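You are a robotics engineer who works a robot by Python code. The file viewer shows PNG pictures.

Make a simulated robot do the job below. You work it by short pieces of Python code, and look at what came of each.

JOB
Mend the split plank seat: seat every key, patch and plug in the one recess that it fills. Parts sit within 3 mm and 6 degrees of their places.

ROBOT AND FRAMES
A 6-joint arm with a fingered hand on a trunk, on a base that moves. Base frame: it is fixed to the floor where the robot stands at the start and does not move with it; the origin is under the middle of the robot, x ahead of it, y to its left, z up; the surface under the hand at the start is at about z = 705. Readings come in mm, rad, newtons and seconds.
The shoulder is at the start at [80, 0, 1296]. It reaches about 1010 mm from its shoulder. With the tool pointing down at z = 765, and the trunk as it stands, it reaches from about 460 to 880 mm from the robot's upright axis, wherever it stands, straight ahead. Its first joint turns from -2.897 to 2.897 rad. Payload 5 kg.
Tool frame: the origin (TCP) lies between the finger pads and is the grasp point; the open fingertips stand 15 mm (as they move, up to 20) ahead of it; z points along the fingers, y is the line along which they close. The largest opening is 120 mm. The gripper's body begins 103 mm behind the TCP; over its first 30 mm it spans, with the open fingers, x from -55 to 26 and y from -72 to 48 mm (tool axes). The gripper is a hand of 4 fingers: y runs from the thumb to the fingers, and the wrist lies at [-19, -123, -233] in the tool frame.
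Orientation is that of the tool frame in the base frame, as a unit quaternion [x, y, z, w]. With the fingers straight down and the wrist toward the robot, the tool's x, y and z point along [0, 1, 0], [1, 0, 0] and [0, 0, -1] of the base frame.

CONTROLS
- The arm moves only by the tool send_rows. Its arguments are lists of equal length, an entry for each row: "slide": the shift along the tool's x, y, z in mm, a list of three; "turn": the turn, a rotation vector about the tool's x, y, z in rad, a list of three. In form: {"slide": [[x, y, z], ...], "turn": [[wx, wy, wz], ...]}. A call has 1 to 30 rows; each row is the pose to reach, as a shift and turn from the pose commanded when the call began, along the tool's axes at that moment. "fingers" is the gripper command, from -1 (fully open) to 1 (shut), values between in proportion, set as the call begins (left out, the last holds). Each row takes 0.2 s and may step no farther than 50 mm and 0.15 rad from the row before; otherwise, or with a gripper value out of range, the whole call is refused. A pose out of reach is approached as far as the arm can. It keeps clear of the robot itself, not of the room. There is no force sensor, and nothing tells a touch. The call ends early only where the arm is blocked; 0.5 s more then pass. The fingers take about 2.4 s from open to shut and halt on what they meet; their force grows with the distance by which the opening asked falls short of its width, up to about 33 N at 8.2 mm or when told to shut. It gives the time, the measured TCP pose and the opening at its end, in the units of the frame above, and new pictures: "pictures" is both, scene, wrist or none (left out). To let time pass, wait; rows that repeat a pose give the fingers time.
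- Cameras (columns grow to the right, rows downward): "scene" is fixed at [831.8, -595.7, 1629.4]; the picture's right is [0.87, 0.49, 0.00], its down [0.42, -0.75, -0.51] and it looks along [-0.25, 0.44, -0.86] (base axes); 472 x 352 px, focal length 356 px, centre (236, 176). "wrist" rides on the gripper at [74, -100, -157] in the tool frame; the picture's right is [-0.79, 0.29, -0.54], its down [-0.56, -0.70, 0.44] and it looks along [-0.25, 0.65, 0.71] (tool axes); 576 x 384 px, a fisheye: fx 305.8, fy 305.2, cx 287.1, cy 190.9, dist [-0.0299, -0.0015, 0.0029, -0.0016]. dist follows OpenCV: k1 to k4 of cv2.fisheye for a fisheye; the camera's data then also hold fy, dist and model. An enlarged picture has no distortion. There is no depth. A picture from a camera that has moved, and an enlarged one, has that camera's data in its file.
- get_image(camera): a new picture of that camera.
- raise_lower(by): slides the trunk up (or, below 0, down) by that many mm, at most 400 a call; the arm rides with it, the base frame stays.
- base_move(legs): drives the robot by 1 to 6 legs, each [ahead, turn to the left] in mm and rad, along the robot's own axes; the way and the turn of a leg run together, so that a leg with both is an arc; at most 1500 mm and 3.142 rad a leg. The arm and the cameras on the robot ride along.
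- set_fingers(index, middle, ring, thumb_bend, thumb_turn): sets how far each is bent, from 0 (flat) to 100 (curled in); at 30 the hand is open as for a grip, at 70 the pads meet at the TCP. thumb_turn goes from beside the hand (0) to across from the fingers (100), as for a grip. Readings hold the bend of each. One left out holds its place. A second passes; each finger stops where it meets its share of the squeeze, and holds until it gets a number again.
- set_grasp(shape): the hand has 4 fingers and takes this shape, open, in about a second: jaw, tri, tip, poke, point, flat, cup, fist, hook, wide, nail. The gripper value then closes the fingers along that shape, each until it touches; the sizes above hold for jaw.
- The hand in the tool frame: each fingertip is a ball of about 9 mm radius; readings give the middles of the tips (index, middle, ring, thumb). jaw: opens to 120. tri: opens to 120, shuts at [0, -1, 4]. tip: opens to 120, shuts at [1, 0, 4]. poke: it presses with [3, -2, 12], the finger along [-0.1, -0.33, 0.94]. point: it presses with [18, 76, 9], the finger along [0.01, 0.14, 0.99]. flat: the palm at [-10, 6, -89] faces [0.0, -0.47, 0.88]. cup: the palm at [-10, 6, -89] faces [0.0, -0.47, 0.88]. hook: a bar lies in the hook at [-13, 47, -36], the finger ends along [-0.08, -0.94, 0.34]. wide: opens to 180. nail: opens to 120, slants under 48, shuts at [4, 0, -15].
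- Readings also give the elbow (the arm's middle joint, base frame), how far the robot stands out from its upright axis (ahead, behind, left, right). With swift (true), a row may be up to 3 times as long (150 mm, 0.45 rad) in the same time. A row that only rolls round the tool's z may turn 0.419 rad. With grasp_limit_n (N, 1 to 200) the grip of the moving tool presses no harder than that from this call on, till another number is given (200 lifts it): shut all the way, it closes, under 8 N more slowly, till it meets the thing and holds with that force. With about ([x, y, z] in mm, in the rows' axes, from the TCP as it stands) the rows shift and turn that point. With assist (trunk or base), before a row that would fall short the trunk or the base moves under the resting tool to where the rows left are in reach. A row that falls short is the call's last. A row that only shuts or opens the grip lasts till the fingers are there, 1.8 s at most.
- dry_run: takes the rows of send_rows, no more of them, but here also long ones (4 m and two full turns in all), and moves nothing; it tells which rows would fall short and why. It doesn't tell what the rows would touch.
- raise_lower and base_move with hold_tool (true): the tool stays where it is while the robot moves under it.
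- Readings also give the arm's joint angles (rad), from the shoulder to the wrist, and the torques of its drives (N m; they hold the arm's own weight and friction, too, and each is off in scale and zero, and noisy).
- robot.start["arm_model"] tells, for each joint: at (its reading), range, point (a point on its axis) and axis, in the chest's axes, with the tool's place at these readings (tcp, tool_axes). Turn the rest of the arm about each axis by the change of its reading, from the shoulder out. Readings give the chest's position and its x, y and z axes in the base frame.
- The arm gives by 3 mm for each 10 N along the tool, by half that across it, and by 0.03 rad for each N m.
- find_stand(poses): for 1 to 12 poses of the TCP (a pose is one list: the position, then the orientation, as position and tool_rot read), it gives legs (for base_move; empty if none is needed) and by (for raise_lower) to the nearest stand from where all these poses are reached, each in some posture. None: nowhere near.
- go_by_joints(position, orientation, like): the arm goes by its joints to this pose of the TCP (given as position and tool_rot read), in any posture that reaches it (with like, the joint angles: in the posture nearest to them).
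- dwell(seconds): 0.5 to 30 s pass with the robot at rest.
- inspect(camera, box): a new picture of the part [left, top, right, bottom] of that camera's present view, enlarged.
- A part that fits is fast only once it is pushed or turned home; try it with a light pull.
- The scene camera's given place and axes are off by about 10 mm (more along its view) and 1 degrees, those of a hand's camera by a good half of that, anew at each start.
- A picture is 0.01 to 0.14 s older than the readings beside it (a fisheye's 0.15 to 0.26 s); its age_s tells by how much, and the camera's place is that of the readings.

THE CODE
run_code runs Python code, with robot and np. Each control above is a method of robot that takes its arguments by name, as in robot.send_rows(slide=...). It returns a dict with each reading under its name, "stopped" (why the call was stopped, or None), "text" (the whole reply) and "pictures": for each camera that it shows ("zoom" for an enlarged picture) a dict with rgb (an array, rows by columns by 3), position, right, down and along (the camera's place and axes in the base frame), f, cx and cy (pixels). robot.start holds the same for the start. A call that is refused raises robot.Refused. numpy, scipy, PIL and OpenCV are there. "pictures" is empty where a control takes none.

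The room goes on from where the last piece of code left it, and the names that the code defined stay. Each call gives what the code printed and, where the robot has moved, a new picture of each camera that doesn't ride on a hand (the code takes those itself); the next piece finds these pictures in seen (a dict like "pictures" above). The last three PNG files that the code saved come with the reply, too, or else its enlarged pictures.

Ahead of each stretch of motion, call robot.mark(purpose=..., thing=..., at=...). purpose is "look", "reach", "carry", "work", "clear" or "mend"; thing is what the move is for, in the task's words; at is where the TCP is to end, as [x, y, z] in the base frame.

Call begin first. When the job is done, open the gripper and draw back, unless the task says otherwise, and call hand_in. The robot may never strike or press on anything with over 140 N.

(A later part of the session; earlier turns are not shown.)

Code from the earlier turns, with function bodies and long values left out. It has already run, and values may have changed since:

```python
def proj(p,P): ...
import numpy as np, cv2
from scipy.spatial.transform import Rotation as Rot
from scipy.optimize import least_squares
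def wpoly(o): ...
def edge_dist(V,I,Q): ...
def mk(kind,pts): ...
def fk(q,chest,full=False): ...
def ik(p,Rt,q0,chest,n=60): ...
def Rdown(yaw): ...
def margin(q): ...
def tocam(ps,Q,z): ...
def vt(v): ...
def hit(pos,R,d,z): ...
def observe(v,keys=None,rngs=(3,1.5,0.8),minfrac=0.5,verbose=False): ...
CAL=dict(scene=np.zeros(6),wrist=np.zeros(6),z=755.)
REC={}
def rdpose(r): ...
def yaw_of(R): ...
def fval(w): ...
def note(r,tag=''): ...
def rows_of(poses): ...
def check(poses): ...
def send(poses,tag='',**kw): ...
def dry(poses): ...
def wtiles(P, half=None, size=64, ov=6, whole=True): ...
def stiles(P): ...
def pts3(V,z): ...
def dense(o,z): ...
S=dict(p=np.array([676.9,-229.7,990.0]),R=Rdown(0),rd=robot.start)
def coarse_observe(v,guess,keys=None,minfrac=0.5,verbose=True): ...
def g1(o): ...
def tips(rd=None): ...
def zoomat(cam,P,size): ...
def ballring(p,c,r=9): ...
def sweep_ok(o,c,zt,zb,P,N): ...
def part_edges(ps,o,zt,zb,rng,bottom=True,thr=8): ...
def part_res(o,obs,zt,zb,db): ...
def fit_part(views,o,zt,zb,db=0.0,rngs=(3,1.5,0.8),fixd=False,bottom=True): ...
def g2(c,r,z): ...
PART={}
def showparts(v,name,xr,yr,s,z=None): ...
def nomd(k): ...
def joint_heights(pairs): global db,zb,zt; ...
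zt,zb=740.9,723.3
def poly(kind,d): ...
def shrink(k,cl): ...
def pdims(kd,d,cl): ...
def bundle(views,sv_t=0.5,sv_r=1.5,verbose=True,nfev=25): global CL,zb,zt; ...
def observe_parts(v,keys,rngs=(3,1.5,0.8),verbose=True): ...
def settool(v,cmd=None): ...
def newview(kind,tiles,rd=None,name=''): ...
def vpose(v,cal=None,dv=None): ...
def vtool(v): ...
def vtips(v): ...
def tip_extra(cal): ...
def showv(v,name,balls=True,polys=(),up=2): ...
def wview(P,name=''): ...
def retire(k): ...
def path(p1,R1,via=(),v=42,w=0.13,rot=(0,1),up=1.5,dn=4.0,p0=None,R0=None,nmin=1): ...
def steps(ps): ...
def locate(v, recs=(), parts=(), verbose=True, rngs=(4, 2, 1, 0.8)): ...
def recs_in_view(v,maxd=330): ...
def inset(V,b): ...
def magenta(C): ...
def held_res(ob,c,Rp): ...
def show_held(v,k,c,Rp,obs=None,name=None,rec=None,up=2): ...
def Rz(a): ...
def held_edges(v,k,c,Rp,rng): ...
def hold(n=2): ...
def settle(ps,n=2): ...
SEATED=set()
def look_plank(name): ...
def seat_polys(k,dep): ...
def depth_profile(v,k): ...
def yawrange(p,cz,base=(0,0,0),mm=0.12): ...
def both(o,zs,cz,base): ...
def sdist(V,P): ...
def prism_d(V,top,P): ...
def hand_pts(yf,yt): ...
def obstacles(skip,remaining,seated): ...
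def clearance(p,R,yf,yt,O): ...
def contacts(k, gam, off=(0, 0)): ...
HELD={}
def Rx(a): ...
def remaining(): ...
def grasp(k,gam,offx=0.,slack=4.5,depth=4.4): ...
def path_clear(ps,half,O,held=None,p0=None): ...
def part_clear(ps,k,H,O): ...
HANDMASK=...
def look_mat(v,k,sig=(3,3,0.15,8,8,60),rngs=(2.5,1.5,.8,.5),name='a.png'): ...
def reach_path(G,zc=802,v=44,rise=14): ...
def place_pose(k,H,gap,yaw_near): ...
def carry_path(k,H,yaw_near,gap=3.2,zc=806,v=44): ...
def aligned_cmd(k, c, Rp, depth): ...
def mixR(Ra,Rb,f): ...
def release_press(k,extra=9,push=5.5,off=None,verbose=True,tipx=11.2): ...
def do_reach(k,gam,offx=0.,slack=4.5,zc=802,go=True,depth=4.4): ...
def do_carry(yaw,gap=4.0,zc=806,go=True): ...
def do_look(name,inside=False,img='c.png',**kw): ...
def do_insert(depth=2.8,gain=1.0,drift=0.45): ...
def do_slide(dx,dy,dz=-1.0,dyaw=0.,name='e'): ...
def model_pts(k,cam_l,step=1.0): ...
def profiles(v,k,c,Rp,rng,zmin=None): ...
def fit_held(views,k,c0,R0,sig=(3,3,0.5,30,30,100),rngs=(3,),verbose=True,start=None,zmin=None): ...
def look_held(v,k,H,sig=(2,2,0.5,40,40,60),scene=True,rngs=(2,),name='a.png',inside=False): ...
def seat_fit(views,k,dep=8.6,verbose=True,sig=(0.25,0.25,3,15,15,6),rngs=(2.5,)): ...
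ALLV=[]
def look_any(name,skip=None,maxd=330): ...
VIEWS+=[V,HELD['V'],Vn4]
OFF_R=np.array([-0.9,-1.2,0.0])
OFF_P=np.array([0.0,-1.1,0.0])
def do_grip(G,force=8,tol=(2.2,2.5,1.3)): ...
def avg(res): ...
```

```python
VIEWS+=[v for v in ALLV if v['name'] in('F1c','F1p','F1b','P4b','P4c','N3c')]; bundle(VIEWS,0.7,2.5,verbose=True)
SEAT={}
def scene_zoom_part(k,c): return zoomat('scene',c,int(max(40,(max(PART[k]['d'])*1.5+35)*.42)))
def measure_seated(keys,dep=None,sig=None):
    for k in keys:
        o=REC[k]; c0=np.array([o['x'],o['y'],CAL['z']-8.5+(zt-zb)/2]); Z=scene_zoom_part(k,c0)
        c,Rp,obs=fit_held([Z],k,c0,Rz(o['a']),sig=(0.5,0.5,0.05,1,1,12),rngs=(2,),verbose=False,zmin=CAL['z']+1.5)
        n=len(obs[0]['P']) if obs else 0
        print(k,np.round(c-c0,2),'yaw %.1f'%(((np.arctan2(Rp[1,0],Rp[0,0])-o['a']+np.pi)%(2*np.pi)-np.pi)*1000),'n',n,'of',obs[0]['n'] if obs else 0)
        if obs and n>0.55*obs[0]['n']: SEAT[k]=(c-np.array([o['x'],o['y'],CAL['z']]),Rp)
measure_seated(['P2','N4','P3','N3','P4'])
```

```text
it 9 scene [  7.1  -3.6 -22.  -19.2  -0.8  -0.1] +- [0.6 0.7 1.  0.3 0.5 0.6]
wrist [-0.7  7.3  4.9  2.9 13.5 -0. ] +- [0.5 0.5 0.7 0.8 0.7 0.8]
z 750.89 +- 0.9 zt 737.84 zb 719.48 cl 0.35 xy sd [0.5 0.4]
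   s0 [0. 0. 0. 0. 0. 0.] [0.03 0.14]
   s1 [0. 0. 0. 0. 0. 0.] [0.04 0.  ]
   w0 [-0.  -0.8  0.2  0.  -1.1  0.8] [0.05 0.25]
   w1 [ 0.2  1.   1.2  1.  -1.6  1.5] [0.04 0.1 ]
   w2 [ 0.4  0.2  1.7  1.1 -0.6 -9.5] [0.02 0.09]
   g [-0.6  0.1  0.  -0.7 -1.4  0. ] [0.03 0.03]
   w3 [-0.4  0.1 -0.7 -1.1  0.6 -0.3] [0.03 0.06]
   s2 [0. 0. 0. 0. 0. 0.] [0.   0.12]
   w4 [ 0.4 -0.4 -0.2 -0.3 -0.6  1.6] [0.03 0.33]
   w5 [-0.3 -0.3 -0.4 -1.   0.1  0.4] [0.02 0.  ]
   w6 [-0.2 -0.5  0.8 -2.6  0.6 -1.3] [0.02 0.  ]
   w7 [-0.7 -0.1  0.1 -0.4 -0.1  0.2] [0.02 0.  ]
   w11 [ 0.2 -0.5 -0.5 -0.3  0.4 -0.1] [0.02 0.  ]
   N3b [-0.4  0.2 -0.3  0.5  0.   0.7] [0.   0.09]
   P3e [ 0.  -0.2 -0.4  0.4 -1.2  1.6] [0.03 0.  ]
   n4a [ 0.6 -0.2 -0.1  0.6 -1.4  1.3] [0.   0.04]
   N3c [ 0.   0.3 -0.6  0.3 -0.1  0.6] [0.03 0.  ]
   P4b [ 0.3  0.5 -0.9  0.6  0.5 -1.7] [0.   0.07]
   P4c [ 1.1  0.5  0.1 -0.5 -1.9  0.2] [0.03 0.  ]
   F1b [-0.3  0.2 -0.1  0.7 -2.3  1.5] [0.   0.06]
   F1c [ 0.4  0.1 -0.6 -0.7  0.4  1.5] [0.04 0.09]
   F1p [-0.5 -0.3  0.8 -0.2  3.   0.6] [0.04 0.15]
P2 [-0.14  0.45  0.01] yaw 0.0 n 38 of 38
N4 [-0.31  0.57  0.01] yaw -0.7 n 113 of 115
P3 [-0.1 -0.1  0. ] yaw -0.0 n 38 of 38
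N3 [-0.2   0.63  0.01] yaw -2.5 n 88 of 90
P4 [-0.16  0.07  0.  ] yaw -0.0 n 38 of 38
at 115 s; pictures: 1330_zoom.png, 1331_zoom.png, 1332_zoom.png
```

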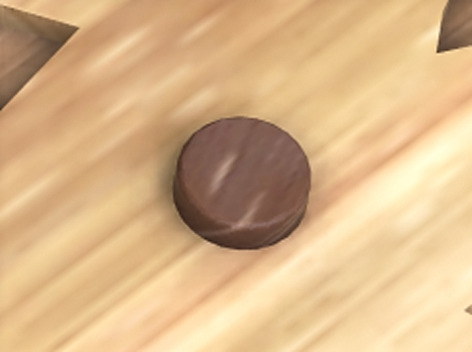

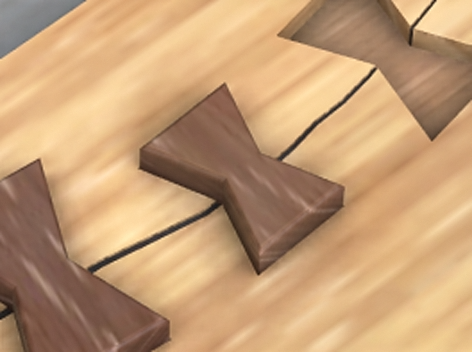

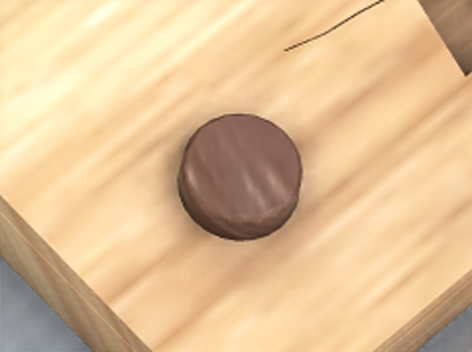

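```python
lib17=r'''
def fix_thickness():
    global zt,zb
    m=(zt+zb)/2; zt,zb=m+9.02,m-9.02
def seat_pose(k): o=REC[k]; return SEAT[k][0]+np.array([o['x'],o['y'],CAL['z']]),SEAT[k][1]
def locate(v,recs=(),parts=(),seated=(),verbose=True,rngs=(4,2,1,0.8)):
    if recs: observe(v,recs,rngs=rngs)
    if parts: observe_parts(v,parts,rngs=rngs,verbose=False)
    V={k:wpoly(REC[k]) for k in v['obs']}; PV={k:wpoly(PART[k]) for k in v.get('pobs',{})}; SO={}
    def rob(e,s,n): e=e/s; return np.sign(e)*np.sqrt(2*np.log1p(e*e/2))*min(1,np.sqrt(n/len(e)))
    def f(dv,raw=False):
        pos,R=vpose(v,None,dv); r=[]
        for k,(d,I) in v['obs'].items(): e=edge_dist(V[k],I,hit(pos,R,d,CAL['z'])); r.append(e if raw else rob(e,.1,12))
        for k,L in v.get('pobs',{}).items():
            e=np.concatenate([edge_dist(PV[k],I,hit(pos,R,d,zt if top else zb)) for top,d,I in L]); r.append(e if raw else rob(e,.3,5))
        for k,(X,Ec) in SO.items(): e=(((X-pos)@R)*Ec).sum(1); r.append(e if raw else rob(e,.25,5))
        return np.concatenate(r+([] if raw else [dv/np.array([SVT,SVT,0.8,2.5,2.5,SVY])]))
    def solve():
        s=least_squares(lambda d:np.r_[f(d,True),d*[.1,.1,.1,.03,.03,.03]],v['dv'],loss='soft_l1',f_scale=.3); s=least_squares(f,s.x); v['dv']=s.x; return s
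    if V or PV: s=solve()
    for k in seated:
        c,Rp=seat_pose(k)
        try: c2,R2_,obs=fit_held([v],k,c,Rp,sig=(1.5,1.5,0.3,2,2,5),rngs=(2.5,),verbose=False,zmin=CAL['z']+1.5)
        except Exception as e: continue
        if not obs or len(obs[0]['P'])<0.45*obs[0]['n']: continue
        o=obs[0]; dq=o['Q']-o['cam']; E=o['E']-dq*((o['E']*dq).sum(1)/(dq*dq).sum(1))[:,None]
        SO[k]=(c+o['P']@Rp.T,E@vpose(v)[1])
    if SO: s=solve()
    if not V and not PV and not SO: print('no landmarks'); return
    sd=np.sqrt(np.diag(np.linalg.inv(s.jac.T@s.jac))); p,R=vtool(v)
    if verbose: print('loc',list(V),list(PV),list(SO),'dv',np.round(s.x,1),'sd',np.round(sd,2),'mad %.2f'%np.median(abs(f(s.x,True))),'\n   tool-cmd',np.round(p-v['cmd'][0],2),np.round(Rot.from_matrix(R@v['cmd'][1].T).as_rotvec()*1000,1))
SVT,SVY=0.8,2.5
def look_any(name,skip=None,maxd=330):
    g=robot.get_image(camera='wrist')['pictures']['wrist']; v=newview('wrist',[g],S['rd']); v['full']=g; gp=vt(v)[0]
    def vis(P):
        uv=proj(gp,P); ins=(uv[:,0]>4)&(uv[:,0]<572)&(uv[:,1]>4)&(uv[:,1]<380)&(np.hypot(uv[:,0]-287,uv[:,1]-191)<318)
        hid=np.array([cv2.pointPolygonTest(HANDMASK,(float(a),float(b)),False)>0 for a,b in uv])
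        return np.mean(ins&~hid)>0.8 and np.linalg.norm(P.mean(0)[:2]-gp['position'][:2])<maxd
    rk=[k for k in REC if k not in SEATED and k!=skip and vis(dense(REC[k],CAL['z']))]
    pk=[k for k in remaining() if k!=skip and vis(dense(PART[k],zt))]
    sk=[k for k in SEAT if k!=skip and vis(dense(REC[k],CAL['z']+10))] if len(rk)<5 else []
    sk=sorted(sk,key=lambda k:np.hypot(REC[k]['x']-S['p'][0],REC[k]['y']-S['p'][1]))[:6]
    P=[dense(REC[k],CAL['z']) for k in rk]+[dense(PART[k],z) for k in pk for z in(zt,zb)]+[dense(REC[k],CAL['z']+z) for k in sk for z in(0,11)]
    if not P: v['name']=name; print('no landmarks'); return v
    v=wview(np.vstack(P),name); locate(v,rk,pk,sk); ALLV.append(v); return v
'''
exec(lib17); open('lib17.py','w').write(lib17); fix_thickness()
for k in PART: PART[k]['d']=shrink(k,0.38)
measure_seated(['P2','N4','P3','N3','P4'])
OFFS=np.array([0,-0.3,0.])
G=do_reach('F5',0)
H=do_grip(G,force=8,tol=(1.6,2.5,1.3))
OFFS=OFF_P
assert 60<HELD['w']<70
V=do_carry(-9)
```

```text
P2 [-0.23  0.73  0.01] yaw 0.0 n 38 of 38
N4 [-0.43  0.79  0.01] yaw -1.1 n 114 of 115
P3 [-0.19  0.14  0.  ] yaw -0.0 n 37 of 38
N3 [-0.32  0.86  0.01] yaw -3.0 n 89 of 90
P4 [-0.21  0.25  0.  ] yaw -0.0 n 38 of 38
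F5 yaw -22 w 77 14 {'margin': np.float64(0.54), 'err': np.float64(0.0), 'elbow': 970, 'dq': np.float64(0.09), 'q': array([-0.64,  0.55,  0.  ,  1.13, -0.57, -1.34,  1.06])} clear (8.4, 'F2', 12)
reach t=118.1 pos [677.5 320.3 736.3] err [-0.  -1.9 -1.9] [-0.  3. -4.] w 75.9 stop None
loc ['D2'] [] ['P2'] dv [ 0.8  0.2  0.9 -1.5 -0.6  1.9] sd [0.25 0.51 0.41 1.65 2.27 1.65] mad 0.12 
   tool-cmd [ 0.65 -1.99 -0.67] [-2.6  1.6 -2.2]
held F5 d [0.27, -0.73, -0.01, -0.3, -1.08, -6.02] sd [0.1  0.11 0.14 4.24 3.87 2.44]
     wrist n 318 of 388 [(0, 80, 0.04), (1, 77, -0.01), (2, 76, 0.19), (3, 16, 0.15), (4, 69, -0.18)] mad 0.09
  in tool [ 0.76 -1.61  8.84] tilt [-1.  0.]
  off by (tool axes) [ 0.76 -0.7  -0.68]
grip t=119.9 pos [677.6 320.3 736.4] err [ 0.1 -1.9 -1.8] [-0.  3. -4.] w 63.2 stop None
[[10.7, 41.0, 4.5], [-11.0, 40.7, 4.8], [-32.9, -7.4, -75.6], [0.1, -41.9, 2.5]]
loc ['D2'] [] ['P2'] dv [ 0.3  0.3  0.1 -0.4 -0.9  1.7] sd [0.25 0.51 0.41 1.65 2.26 1.64] mad 0.13 
   tool-cmd [ 0.23 -1.95 -1.33] [-1.4  1.  -2.4]
held F5 d [1.28, -1.19, -0.02, -7.45, -1.98, -6.77] sd [0.14 0.16 0.22 4.4  4.77 2.37]
     wrist n 291 of 388 [(0, 78, 0.05), (1, 69, -0.0), (2, 72, 0.07), (3, 14, 0.17), (4, 58, -0.04)] mad 0.06
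  in tool [ 0.83 -0.09  8.22] tilt [-2.  7.]
F5 carry 19 yaw -9 {'margin': np.float64(0.54), 'err': np.float64(0.0), 'elbow': 942, 'dq': np.float64(0.1), 'q': array([ 0.13,  0.49,  0.  ,  1.33, -0.02, -1.16,  0.04])} hand (8.1, 'plank', 16) part (18.5, 'plank')
carry t=124.0 pos [769.2 -74.6 772.8] err [ 0.4 -1.3  0.7] [ 1. -2.  4.] w 62.6 stop None
[[11.3, 40.2, 5.0], [-10.5, 39.8, 4.9], [-33.1, -5.2, -76.7], [0.1, -41.9, 2.5]]
loc ['F2', 'F3', 'F4', 'L1'] ['N1'] ['P3', 'P4'] dv [-0.7 -0.5 -1.5 -0.3 -0.7 -8.3] sd [0.06 0.03 0.06 0.47 0.95 0.41] mad 0.06 
   tool-cmd [ 0.27 -1.38 -0.75] [ 0.5 -2.9 -4. ]
held F5 d [-0.16, -0.03, -0.04, -9.81, 6.33, 2.15] sd [0.24 0.19 0.35 5.2  5.35 2.74]
     wrist n 268 of 388 [(0, 78, 0.01), (1, 43, -0.02), (2, 67, 0.06), (3, 13, 0.18), (4, 67, -0.0)] mad 0.06
     scene points 70
  bottom-recess [ 0.12 -0.42  3.21] tilt [ 3. 11.] yaw mrad -3.6 corners z 3.0..3.4 in tool [ 0.77 -0.24  8.27]
  bottom-recess [-0.73  0.02  4.1 ] tilt [ 1. 14.] yaw mrad -4.1 corners z 3.9..4.3 in tool [ 1.1  -1.15  7.36]
at 124 s; pictures: scene, a.png, b.png, c.png
```

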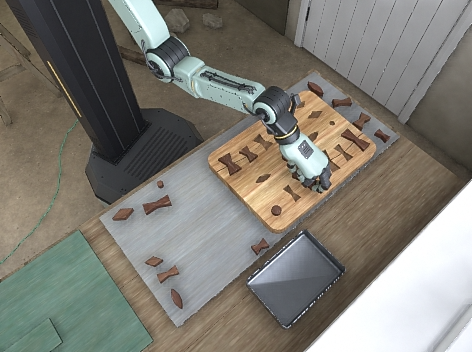

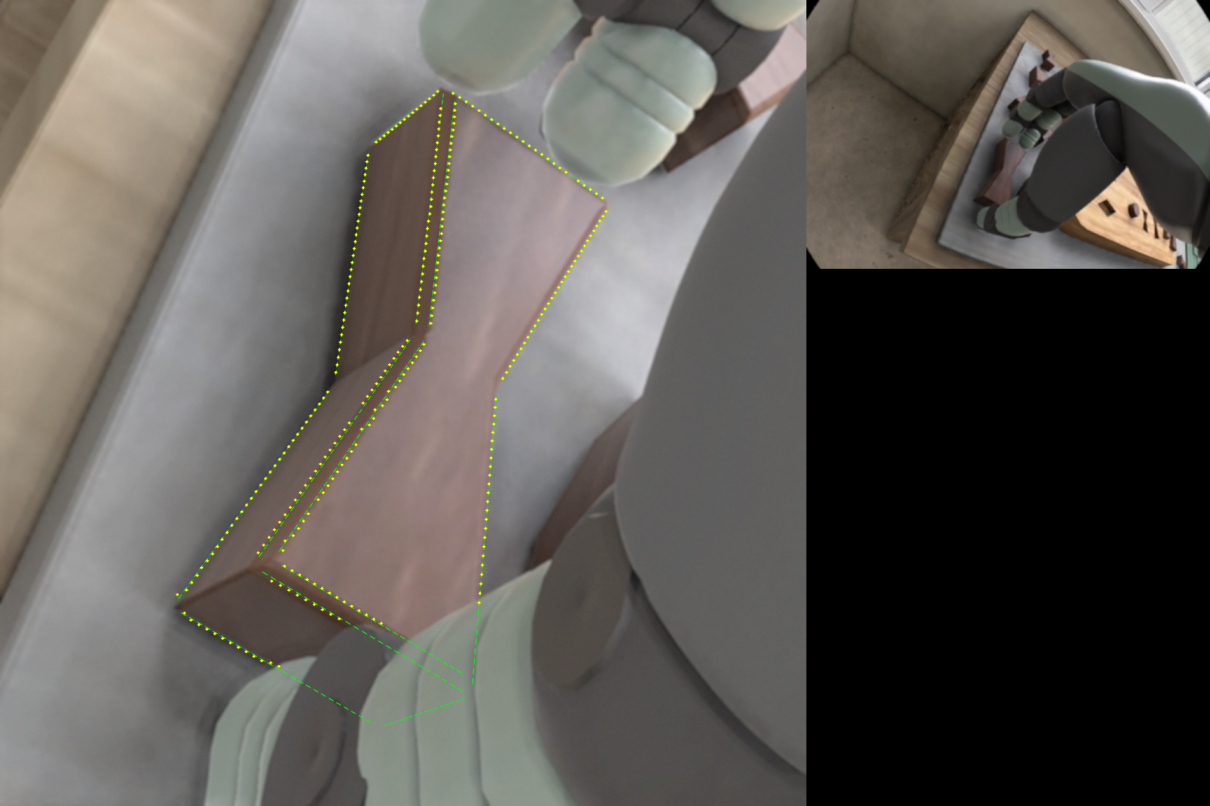

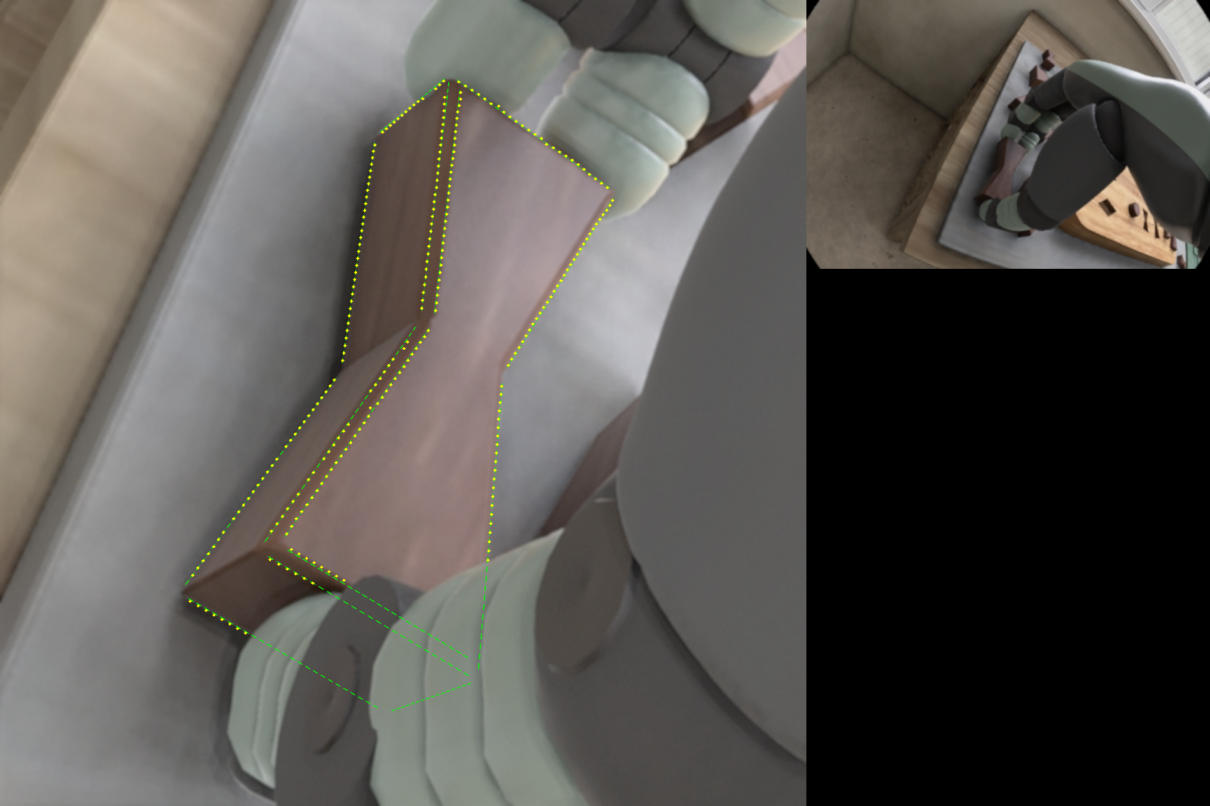

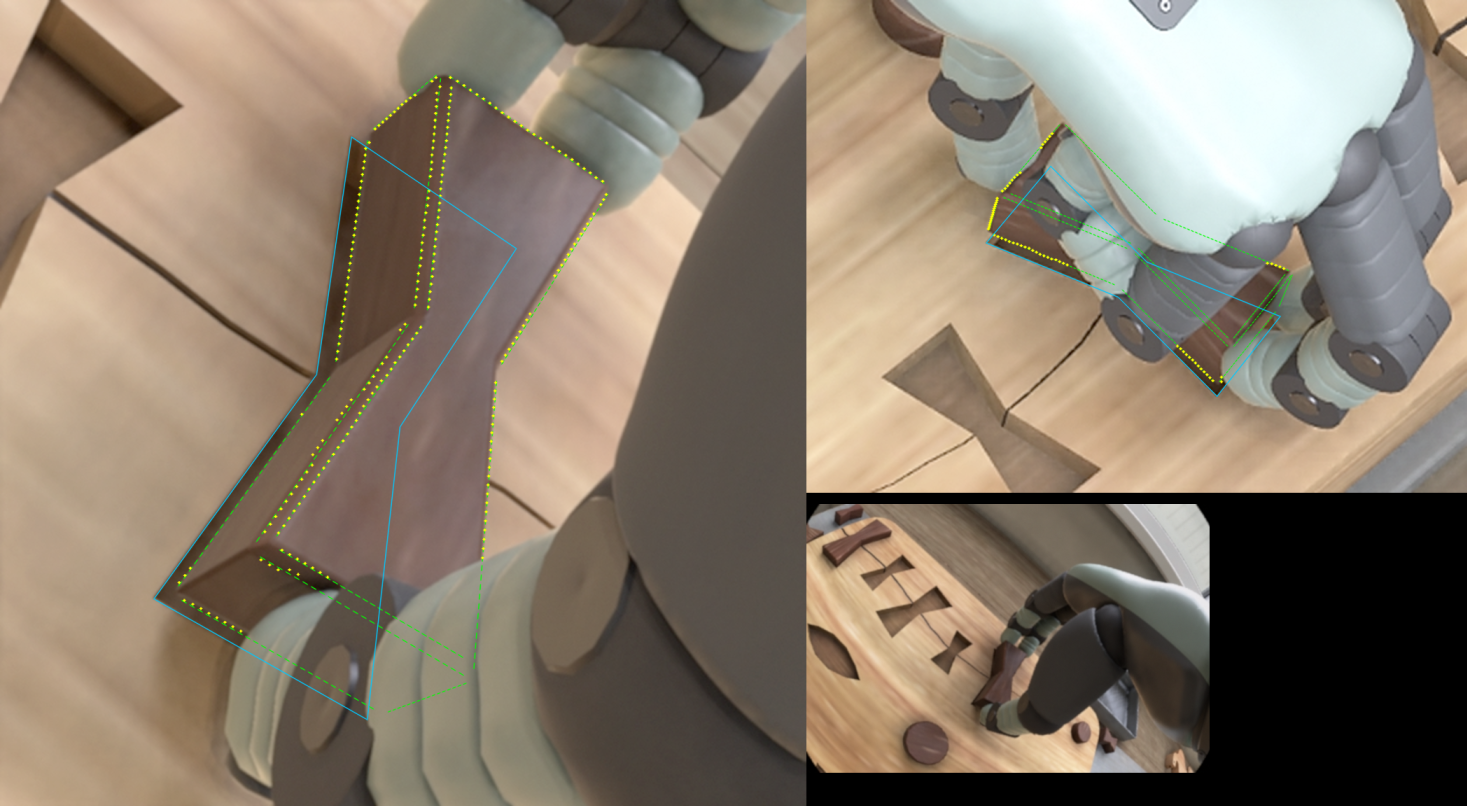

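```python
HELD['c']=HELD['c']+np.array([0.3,-0.15,0.3]); HELD['Rp']=Rz(0.004)@HELD['Rp']; HELD['off'][2]=0.
V=do_insert(drift=0.5,depth=2.6)
```

```text
shift [ 0.37 -0.15 -4.22] [13.3 -1.4 -0. ] gap 4.2
insert t=126.0 pos [768.4 -75.4 765. ] err [-0.8 -2.  -0.3] [-1. -2.  4.] w 62.6 stop None
[[11.3, 40.2, 5.0], [-10.5, 39.8, 4.9], [-33.1, -5.2, -76.7], [0.1, -41.9, 2.5]]
loc ['F2', 'F3', 'F4', 'L1'] ['N1'] ['P3', 'P4'] dv [ 0.3  0.2 -0.3 -0.1 -1.   1.2] sd [0.05 0.03 0.07 0.49 0.93 0.4 ] mad 0.06 
   tool-cmd [ 0.04 -1.36  0.02] [-0.9 -3.7  4.4]
held F5 d [0.65, -0.22, -0.47, 0.87, 5.0, -4.24] sd [0.38 0.33 0.53 8.21 5.56 3.14]
     wrist n 207 of 294 [(0, 75, 0.03), (2, 67, 0.07), (3, 10, 0.16), (4, 55, -0.11)] mad 0.08
     scene points 34
  bottom-recess [ 0.21 -0.21 -2.59] tilt [4. 0.] yaw mrad 0.2 corners z -2.7..-2.4 in tool [ 0.91 -0.31  8.02]
  bottom-recess [-0.31 -0.28 -2.25] tilt [ 2. 12.] yaw mrad -1.3 corners z -2.4..-2.1 in tool [ 0.87 -0.85  7.67]
at 126 s; pictures: scene, a.png
```

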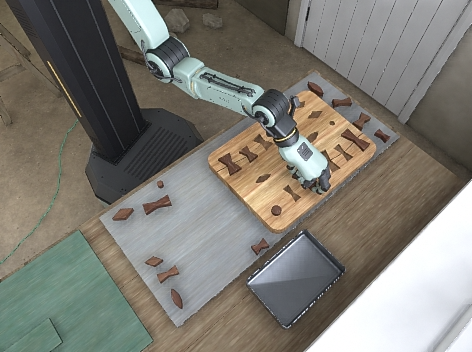

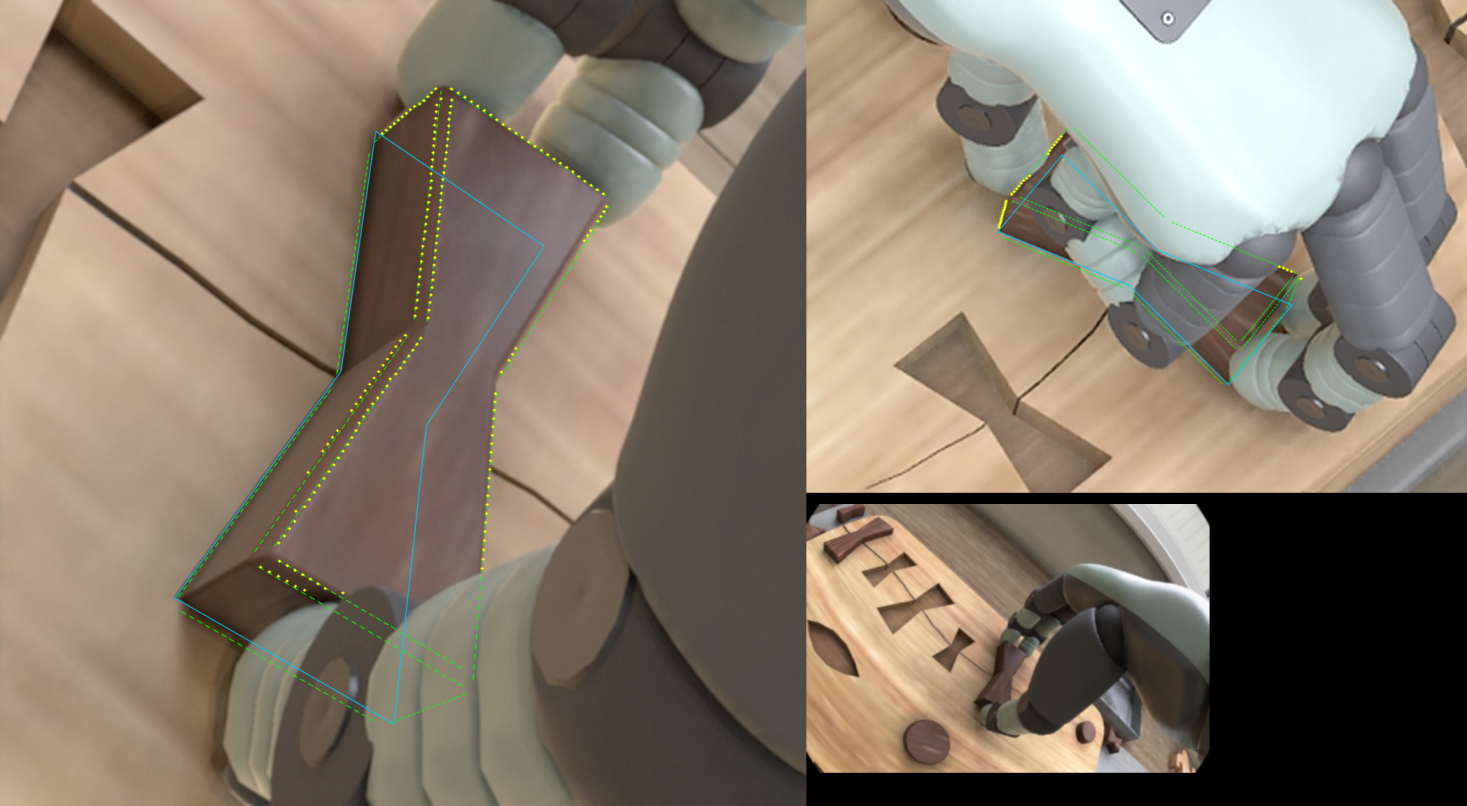

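```python
V=release_press('F5')
os=__import__('os'); os.replace('a.png','c.png')
measure_seated(['F1'])
OFFS=OFF_R
G=do_reach('P1',-15,slack=4.5)
```

```text
[ 0.9  0.3  5.7 13.1 13.3 13.5 12.7  3.9  4.5  3.   2.   0. ] {'margin': np.float64(0.71), 'err': np.float64(0.0), 'elbow': 937, 'dq': np.float64(0.05), 'q': array([ 0.15,  0.4 ,  0.  ,  1.49, -0.01, -1.27,  0.02])}
press t=129.3 pos [724.2 -76.4 773.9] err [ 0.7 -0.3  3.4] [ 2. -7.  1.] w 70.9 stop None
[[11.2, 43.9, 5.3], [-10.8, 45.0, 5.7], [-32.7, -9.1, -66.3], [-0.7, -46.5, 3.1]]
loc ['F2', 'F3', 'F4', 'P1', 'L1', 'L2'] ['N1'] [] dv [ 0.5 -0.1  0.8 -4.3 -4.3  1.4] sd [0.04 0.04 0.07 0.41 0.4  0.25] mad 0.04 
   tool-cmd [ 0.73 -1.29  4.96] [ -2.6 -12.1   3.3]
held F5 d [0.18, 0.24, 0.7, 8.16, -0.4, 2.78] sd [0.21 0.14 0.26 8.51 3.29 2.28]
     wrist n 201 of 283 [(0, 41, 0.07), (2, 81, 0.1), (3, 16, -0.11), (4, 63, -0.02)] mad 0.08
  seat F5 bottom below rim 7.90 tilt [-0. -8.]
F1 [-0.17  0.41  0.  ] yaw -1.4 n 125 of 125
P1 yaw -15 w 22 17 {'margin': np.float64(0.4), 'err': np.float64(0.0), 'elbow': 886, 'dq': np.float64(0.12), 'q': array([ 0.95, -0.12,  0.  ,  2.03,  0.43, -1.36, -0.65])} clear (6.2, 'F3', 15)
reach t=133.2 pos [ 404.8 -280.2  738.2] err [ 0.5 -2.1 -0. ] [-2.  2. -1.] w 20.9 stop None
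loc [] ['D1'] [] dv [-0.2 -0.5  0.2 -0.4  0.   0.1] sd [0.37 0.61 0.52 2.39 2.48 2.29] mad 0.14 
   tool-cmd [ 0.07 -2.22  0.94] [-1.7  1.2 -0.4]
held P1 d [0.06, -1.03, -0.0, -7.55, -5.82, 0.0] sd [0.11 0.1  0.15 4.87 6.3  0.1 ]
     wrist n 74 of 127 [(0, 22, 0.01), (1, 12, 0.07), (2, 14, -0.1), (3, 16, -0.02), (4, 10, 0.02)] mad 0.07
  in tool [-0.23 -0.06 10.5 ] tilt [-6.  8.]
  off by (tool axes) [-0.23 -0.92  0.89]
at 133 s; pictures: scene, c.png, a.png
```

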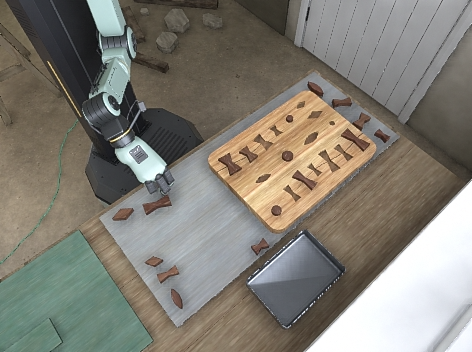

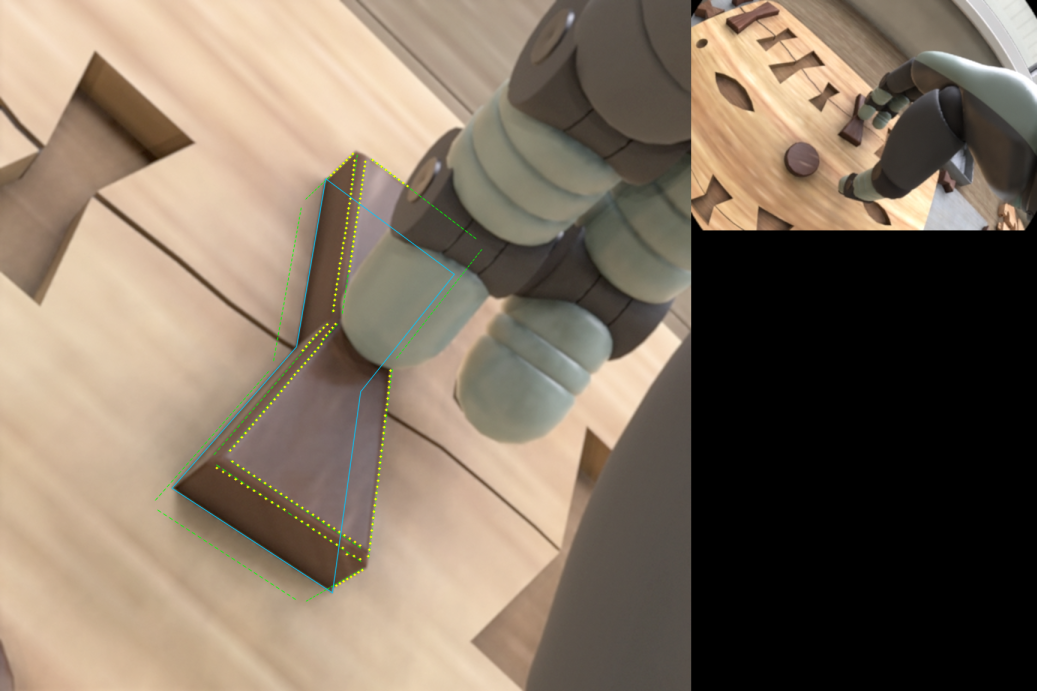

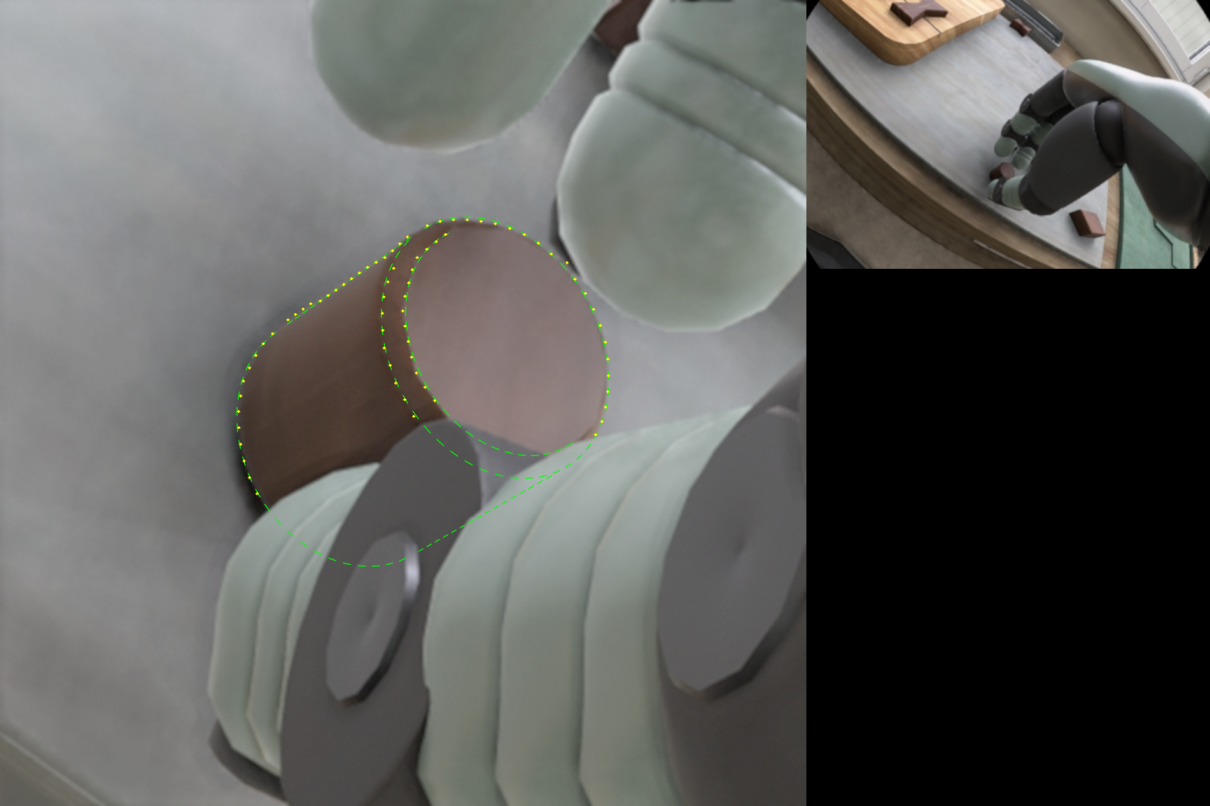

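```python
G['err']=G['err']+np.array([-0.8,0.4,0.2])
H=do_grip(G,force=4,tol=(0.7,2.5,1.3))
```

```text
adj t=134.0 pos [ 403.2 -279.9  736. ] err [-0.6 -1.1 -1.6] [-2.  3.  1.] w 20.9 stop None
grip t=135.4 pos [ 403.2 -279.9  736. ] err [-0.6 -1.1 -1.6] [-3.  1. -1.] w 10.5 stop None
[[11.0, 16.7, 4.3], [-11.7, 13.7, 4.3], [-33.3, -8.5, -71.9], [0.1, -14.7, 2.6]]
loc [] ['D1'] [] dv [-0.3 -0.9  0.7 -0.9  0.1  0.2] sd [0.38 0.62 0.52 2.39 2.48 2.29] mad 0.16 
   tool-cmd [-0.61 -2.23  0.38] [-2.   1.8 -0.2]
held P1 d [2.8, -1.71, 0.11, -1.61, -5.46, 0.0] sd [0.18 0.16 0.24 5.79 9.94 0.1 ]
     wrist n 66 of 127 [(0, 19, -0.02), (1, 12, -0.0), (2, 11, -0.07), (3, 16, -0.09), (4, 8, 0.08)] mad 0.09
  in tool [0.84 3.86 9.37] tilt [-5.  2.]
at 135 s; pictures: scene, b.png
```

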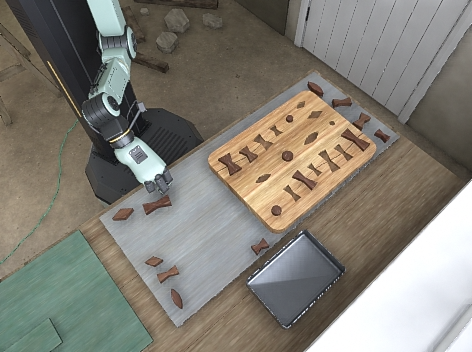

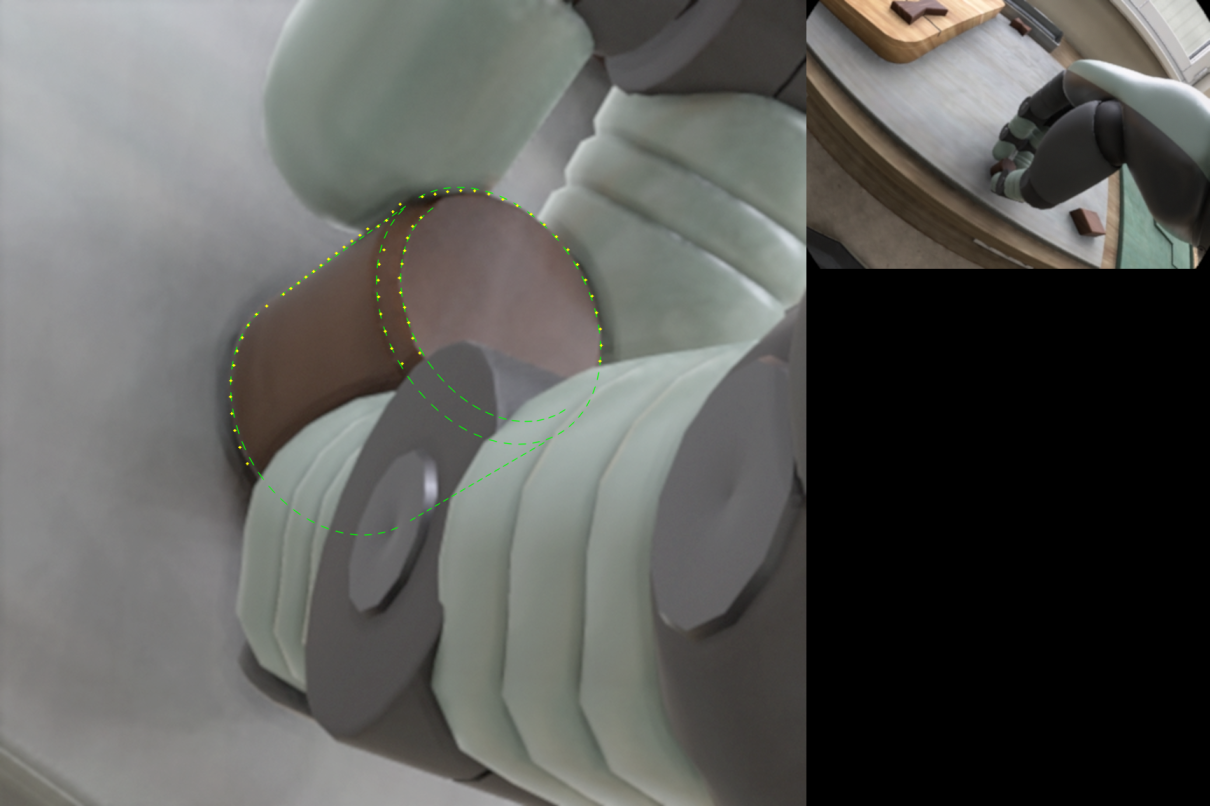

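```python
OFFS=OFF_P
V=do_carry(20)
```

```text
P1 carry 23 yaw 20 {'margin': np.float64(0.38), 'err': np.float64(0.0), 'elbow': 886, 'dq': np.float64(0.12), 'q': array([-0.17,  0.5 ,  0.  ,  1.32,  0.12, -1.14, -0.19])} hand (9.1, 'plank', 20) part (18.2, 'plank')
carry t=140.2 pos [757.  160.2 773.3] err [0.2 0.2 0.2] [-3.  3.  3.] w 10.5 stop None
[[11.0, 16.7, 4.3], [-10.6, 13.9, 3.7], [-33.4, -6.6, -74.1], [0.1, -14.7, 2.6]]
loc ['F3', 'D1', 'D2'] ['N2', 'F2'] [] dv [-0.1 -0.3 -0.8  0.   0.3  1.3] sd [0.03 0.04 0.08 0.65 0.91 0.27] mad 0.04 
   tool-cmd [ 0.6  -0.16 -0.78] [-2.3  2.1  4.1]
held P1 d [0.13, 0.01, 0.19, 1.22, 2.69, 0.0] sd [0.36 0.06 0.39 7.15 9.97 0.1 ]
     wrist n 63 of 127 [(0, 16, -0.01), (1, 12, 0.03), (2, 11, 0.01), (3, 16, -0.07), (4, 8, 0.07)] mad 0.07
     scene points 16
  bottom-recess [0.68 0.9  3.4 ] tilt [4. 3.] yaw mrad 613.0 corners z 3.4..3.4 in tool [0.81 3.99 9.19]
  bottom-recess [1.49 0.76 2.4 ] tilt [13.  7.] yaw mrad 613.1 corners z 2.3..2.5 in tool [ 0.41  4.76 10.22]
at 140 s; pictures: scene, c.png
```

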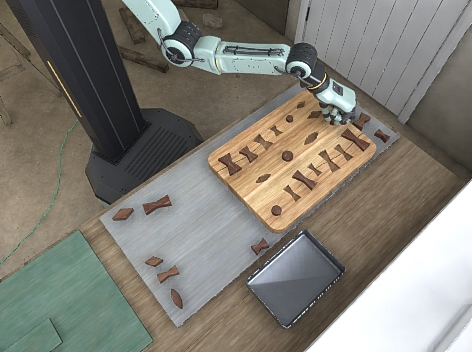

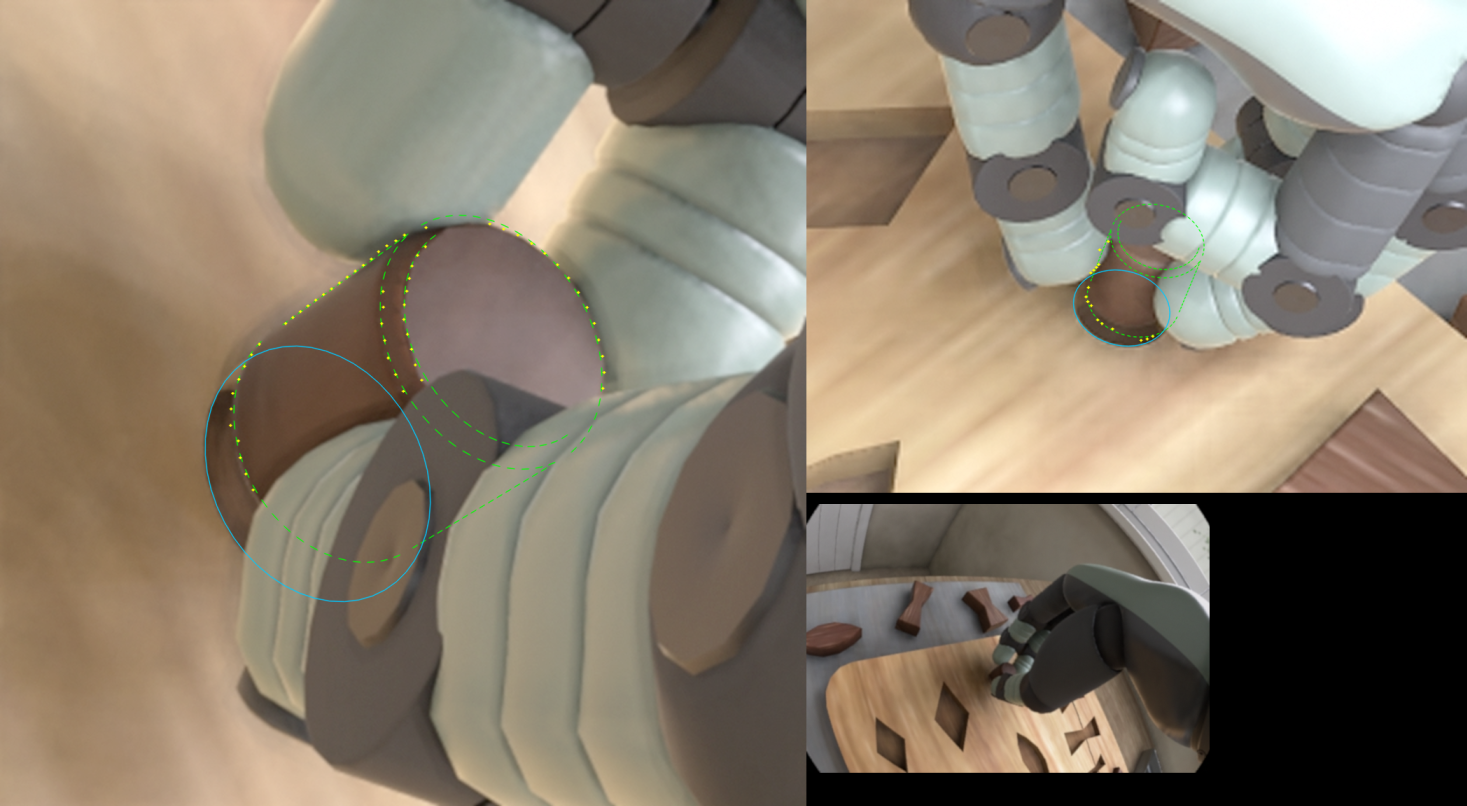

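```python
HELD['c']=HELD['c']+np.array([-0.15,0.03,0.15]); OFFS=np.array([0.1,-0.8,0.])
V=do_insert(drift=0.55)
```

```text
shift [-1.13 -0.58 -3.25] [  6.2 -11.5   0. ] gap 2.8
insert t=142.1 pos [755.6 157.8 768.8] err [-0.1 -1.6  1.7] [-0. -4.  5.] w 9.6 stop None
[[11.0, 16.7, 4.3], [-10.6, 13.9, 3.7], [-33.1, -6.1, -74.0], [1.6, -13.7, 3.9]]
loc ['F3', 'D1', 'D2'] ['N2', 'F2'] [] dv [-0.4 -0.6 -0.4  0.6 -0.  -0.6] sd [0.04 0.04 0.09 0.79 0.98 0.27] mad 0.04 
   tool-cmd [ 0.63 -1.42  1.76] [ 1.4 -3.7  4.1]
held P1 d [-0.17, -0.02, 0.23, 10.87, -38.05, 0.0] sd [ 0.65  0.1   0.63  8.36 12.19  0.1 ]
     wrist n 52 of 103 [(0, 18, 0.0), (2, 10, -0.06), (3, 16, -0.13), (4, 8, 0.04)] mad 0.09
     scene points 10
  bottom-recess [ 0.73 -0.79 -0.57] tilt [-44. -15.] yaw mrad 613.5 corners z -1.0..-0.2 in tool [0.53 4.46 9.77]
  bottom-recess [ 1.05 -0.95 -0.95] tilt [-40.  -6.] yaw mrad 613.5 corners z -1.3..-0.6 in tool [ 0.32  4.74 10.17]
at 142 s; pictures: scene, a.png
```

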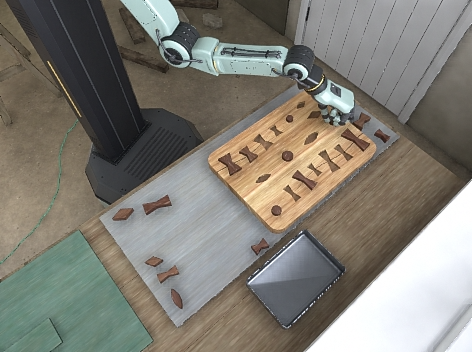

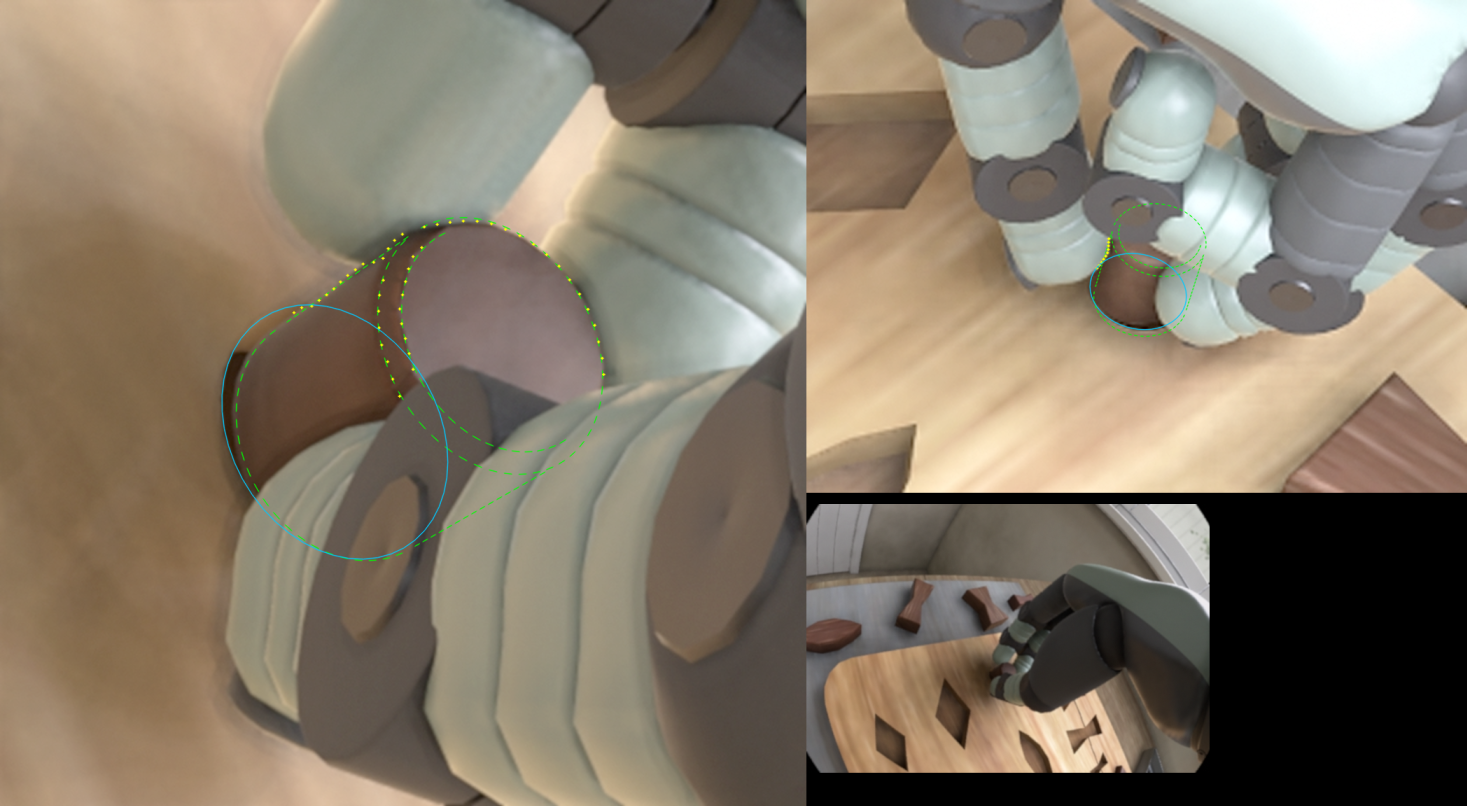

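```python
V=do_slide(-0.8,0.85,-0.5)
```

```text
slide t=143.4 pos [755.9 160.9 768.6] err [1.  0.6 2. ] [-2. -3.  4.] w 9.6 stop None
[[11.0, 16.7, 4.3], [-10.6, 13.9, 3.7], [-33.1, -6.1, -74.0], [1.6, -13.7, 3.9]]
loc ['F3', 'D1', 'D2'] ['N2', 'F2'] [] dv [-0.1 -1.3  0.2  1.3 -1.   0.4] sd [0.03 0.04 0.09 0.73 0.97 0.27] mad 0.04 
   tool-cmd [ 1.16 -1.59  2.02] [ 0.2 -4.   3.6]
held P1 d [0.1, -0.22, 0.25, -21.29, -12.84, 0.0] sd [ 0.65  0.1   0.63  8.49 12.19  0.1 ]
     wrist n 50 of 100 [(0, 18, 0.01), (2, 10, -0.04), (3, 15, -0.1), (4, 7, 0.04)] mad 0.06
     scene points 9
  bottom-recess [ 0.95 -0.68 -0.86] tilt [-54.  14.] yaw mrad 613.9 corners z -1.3..-0.4 in tool [0.12 4.72 9.84]
  bottom-recess [ 1.22 -0.72 -1.11] tilt [-54.  16.] yaw mrad 614.0 corners z -1.6..-0.6 in tool [ 0.01  4.94 10.11]
at 143 s; pictures: scene, a.png
```

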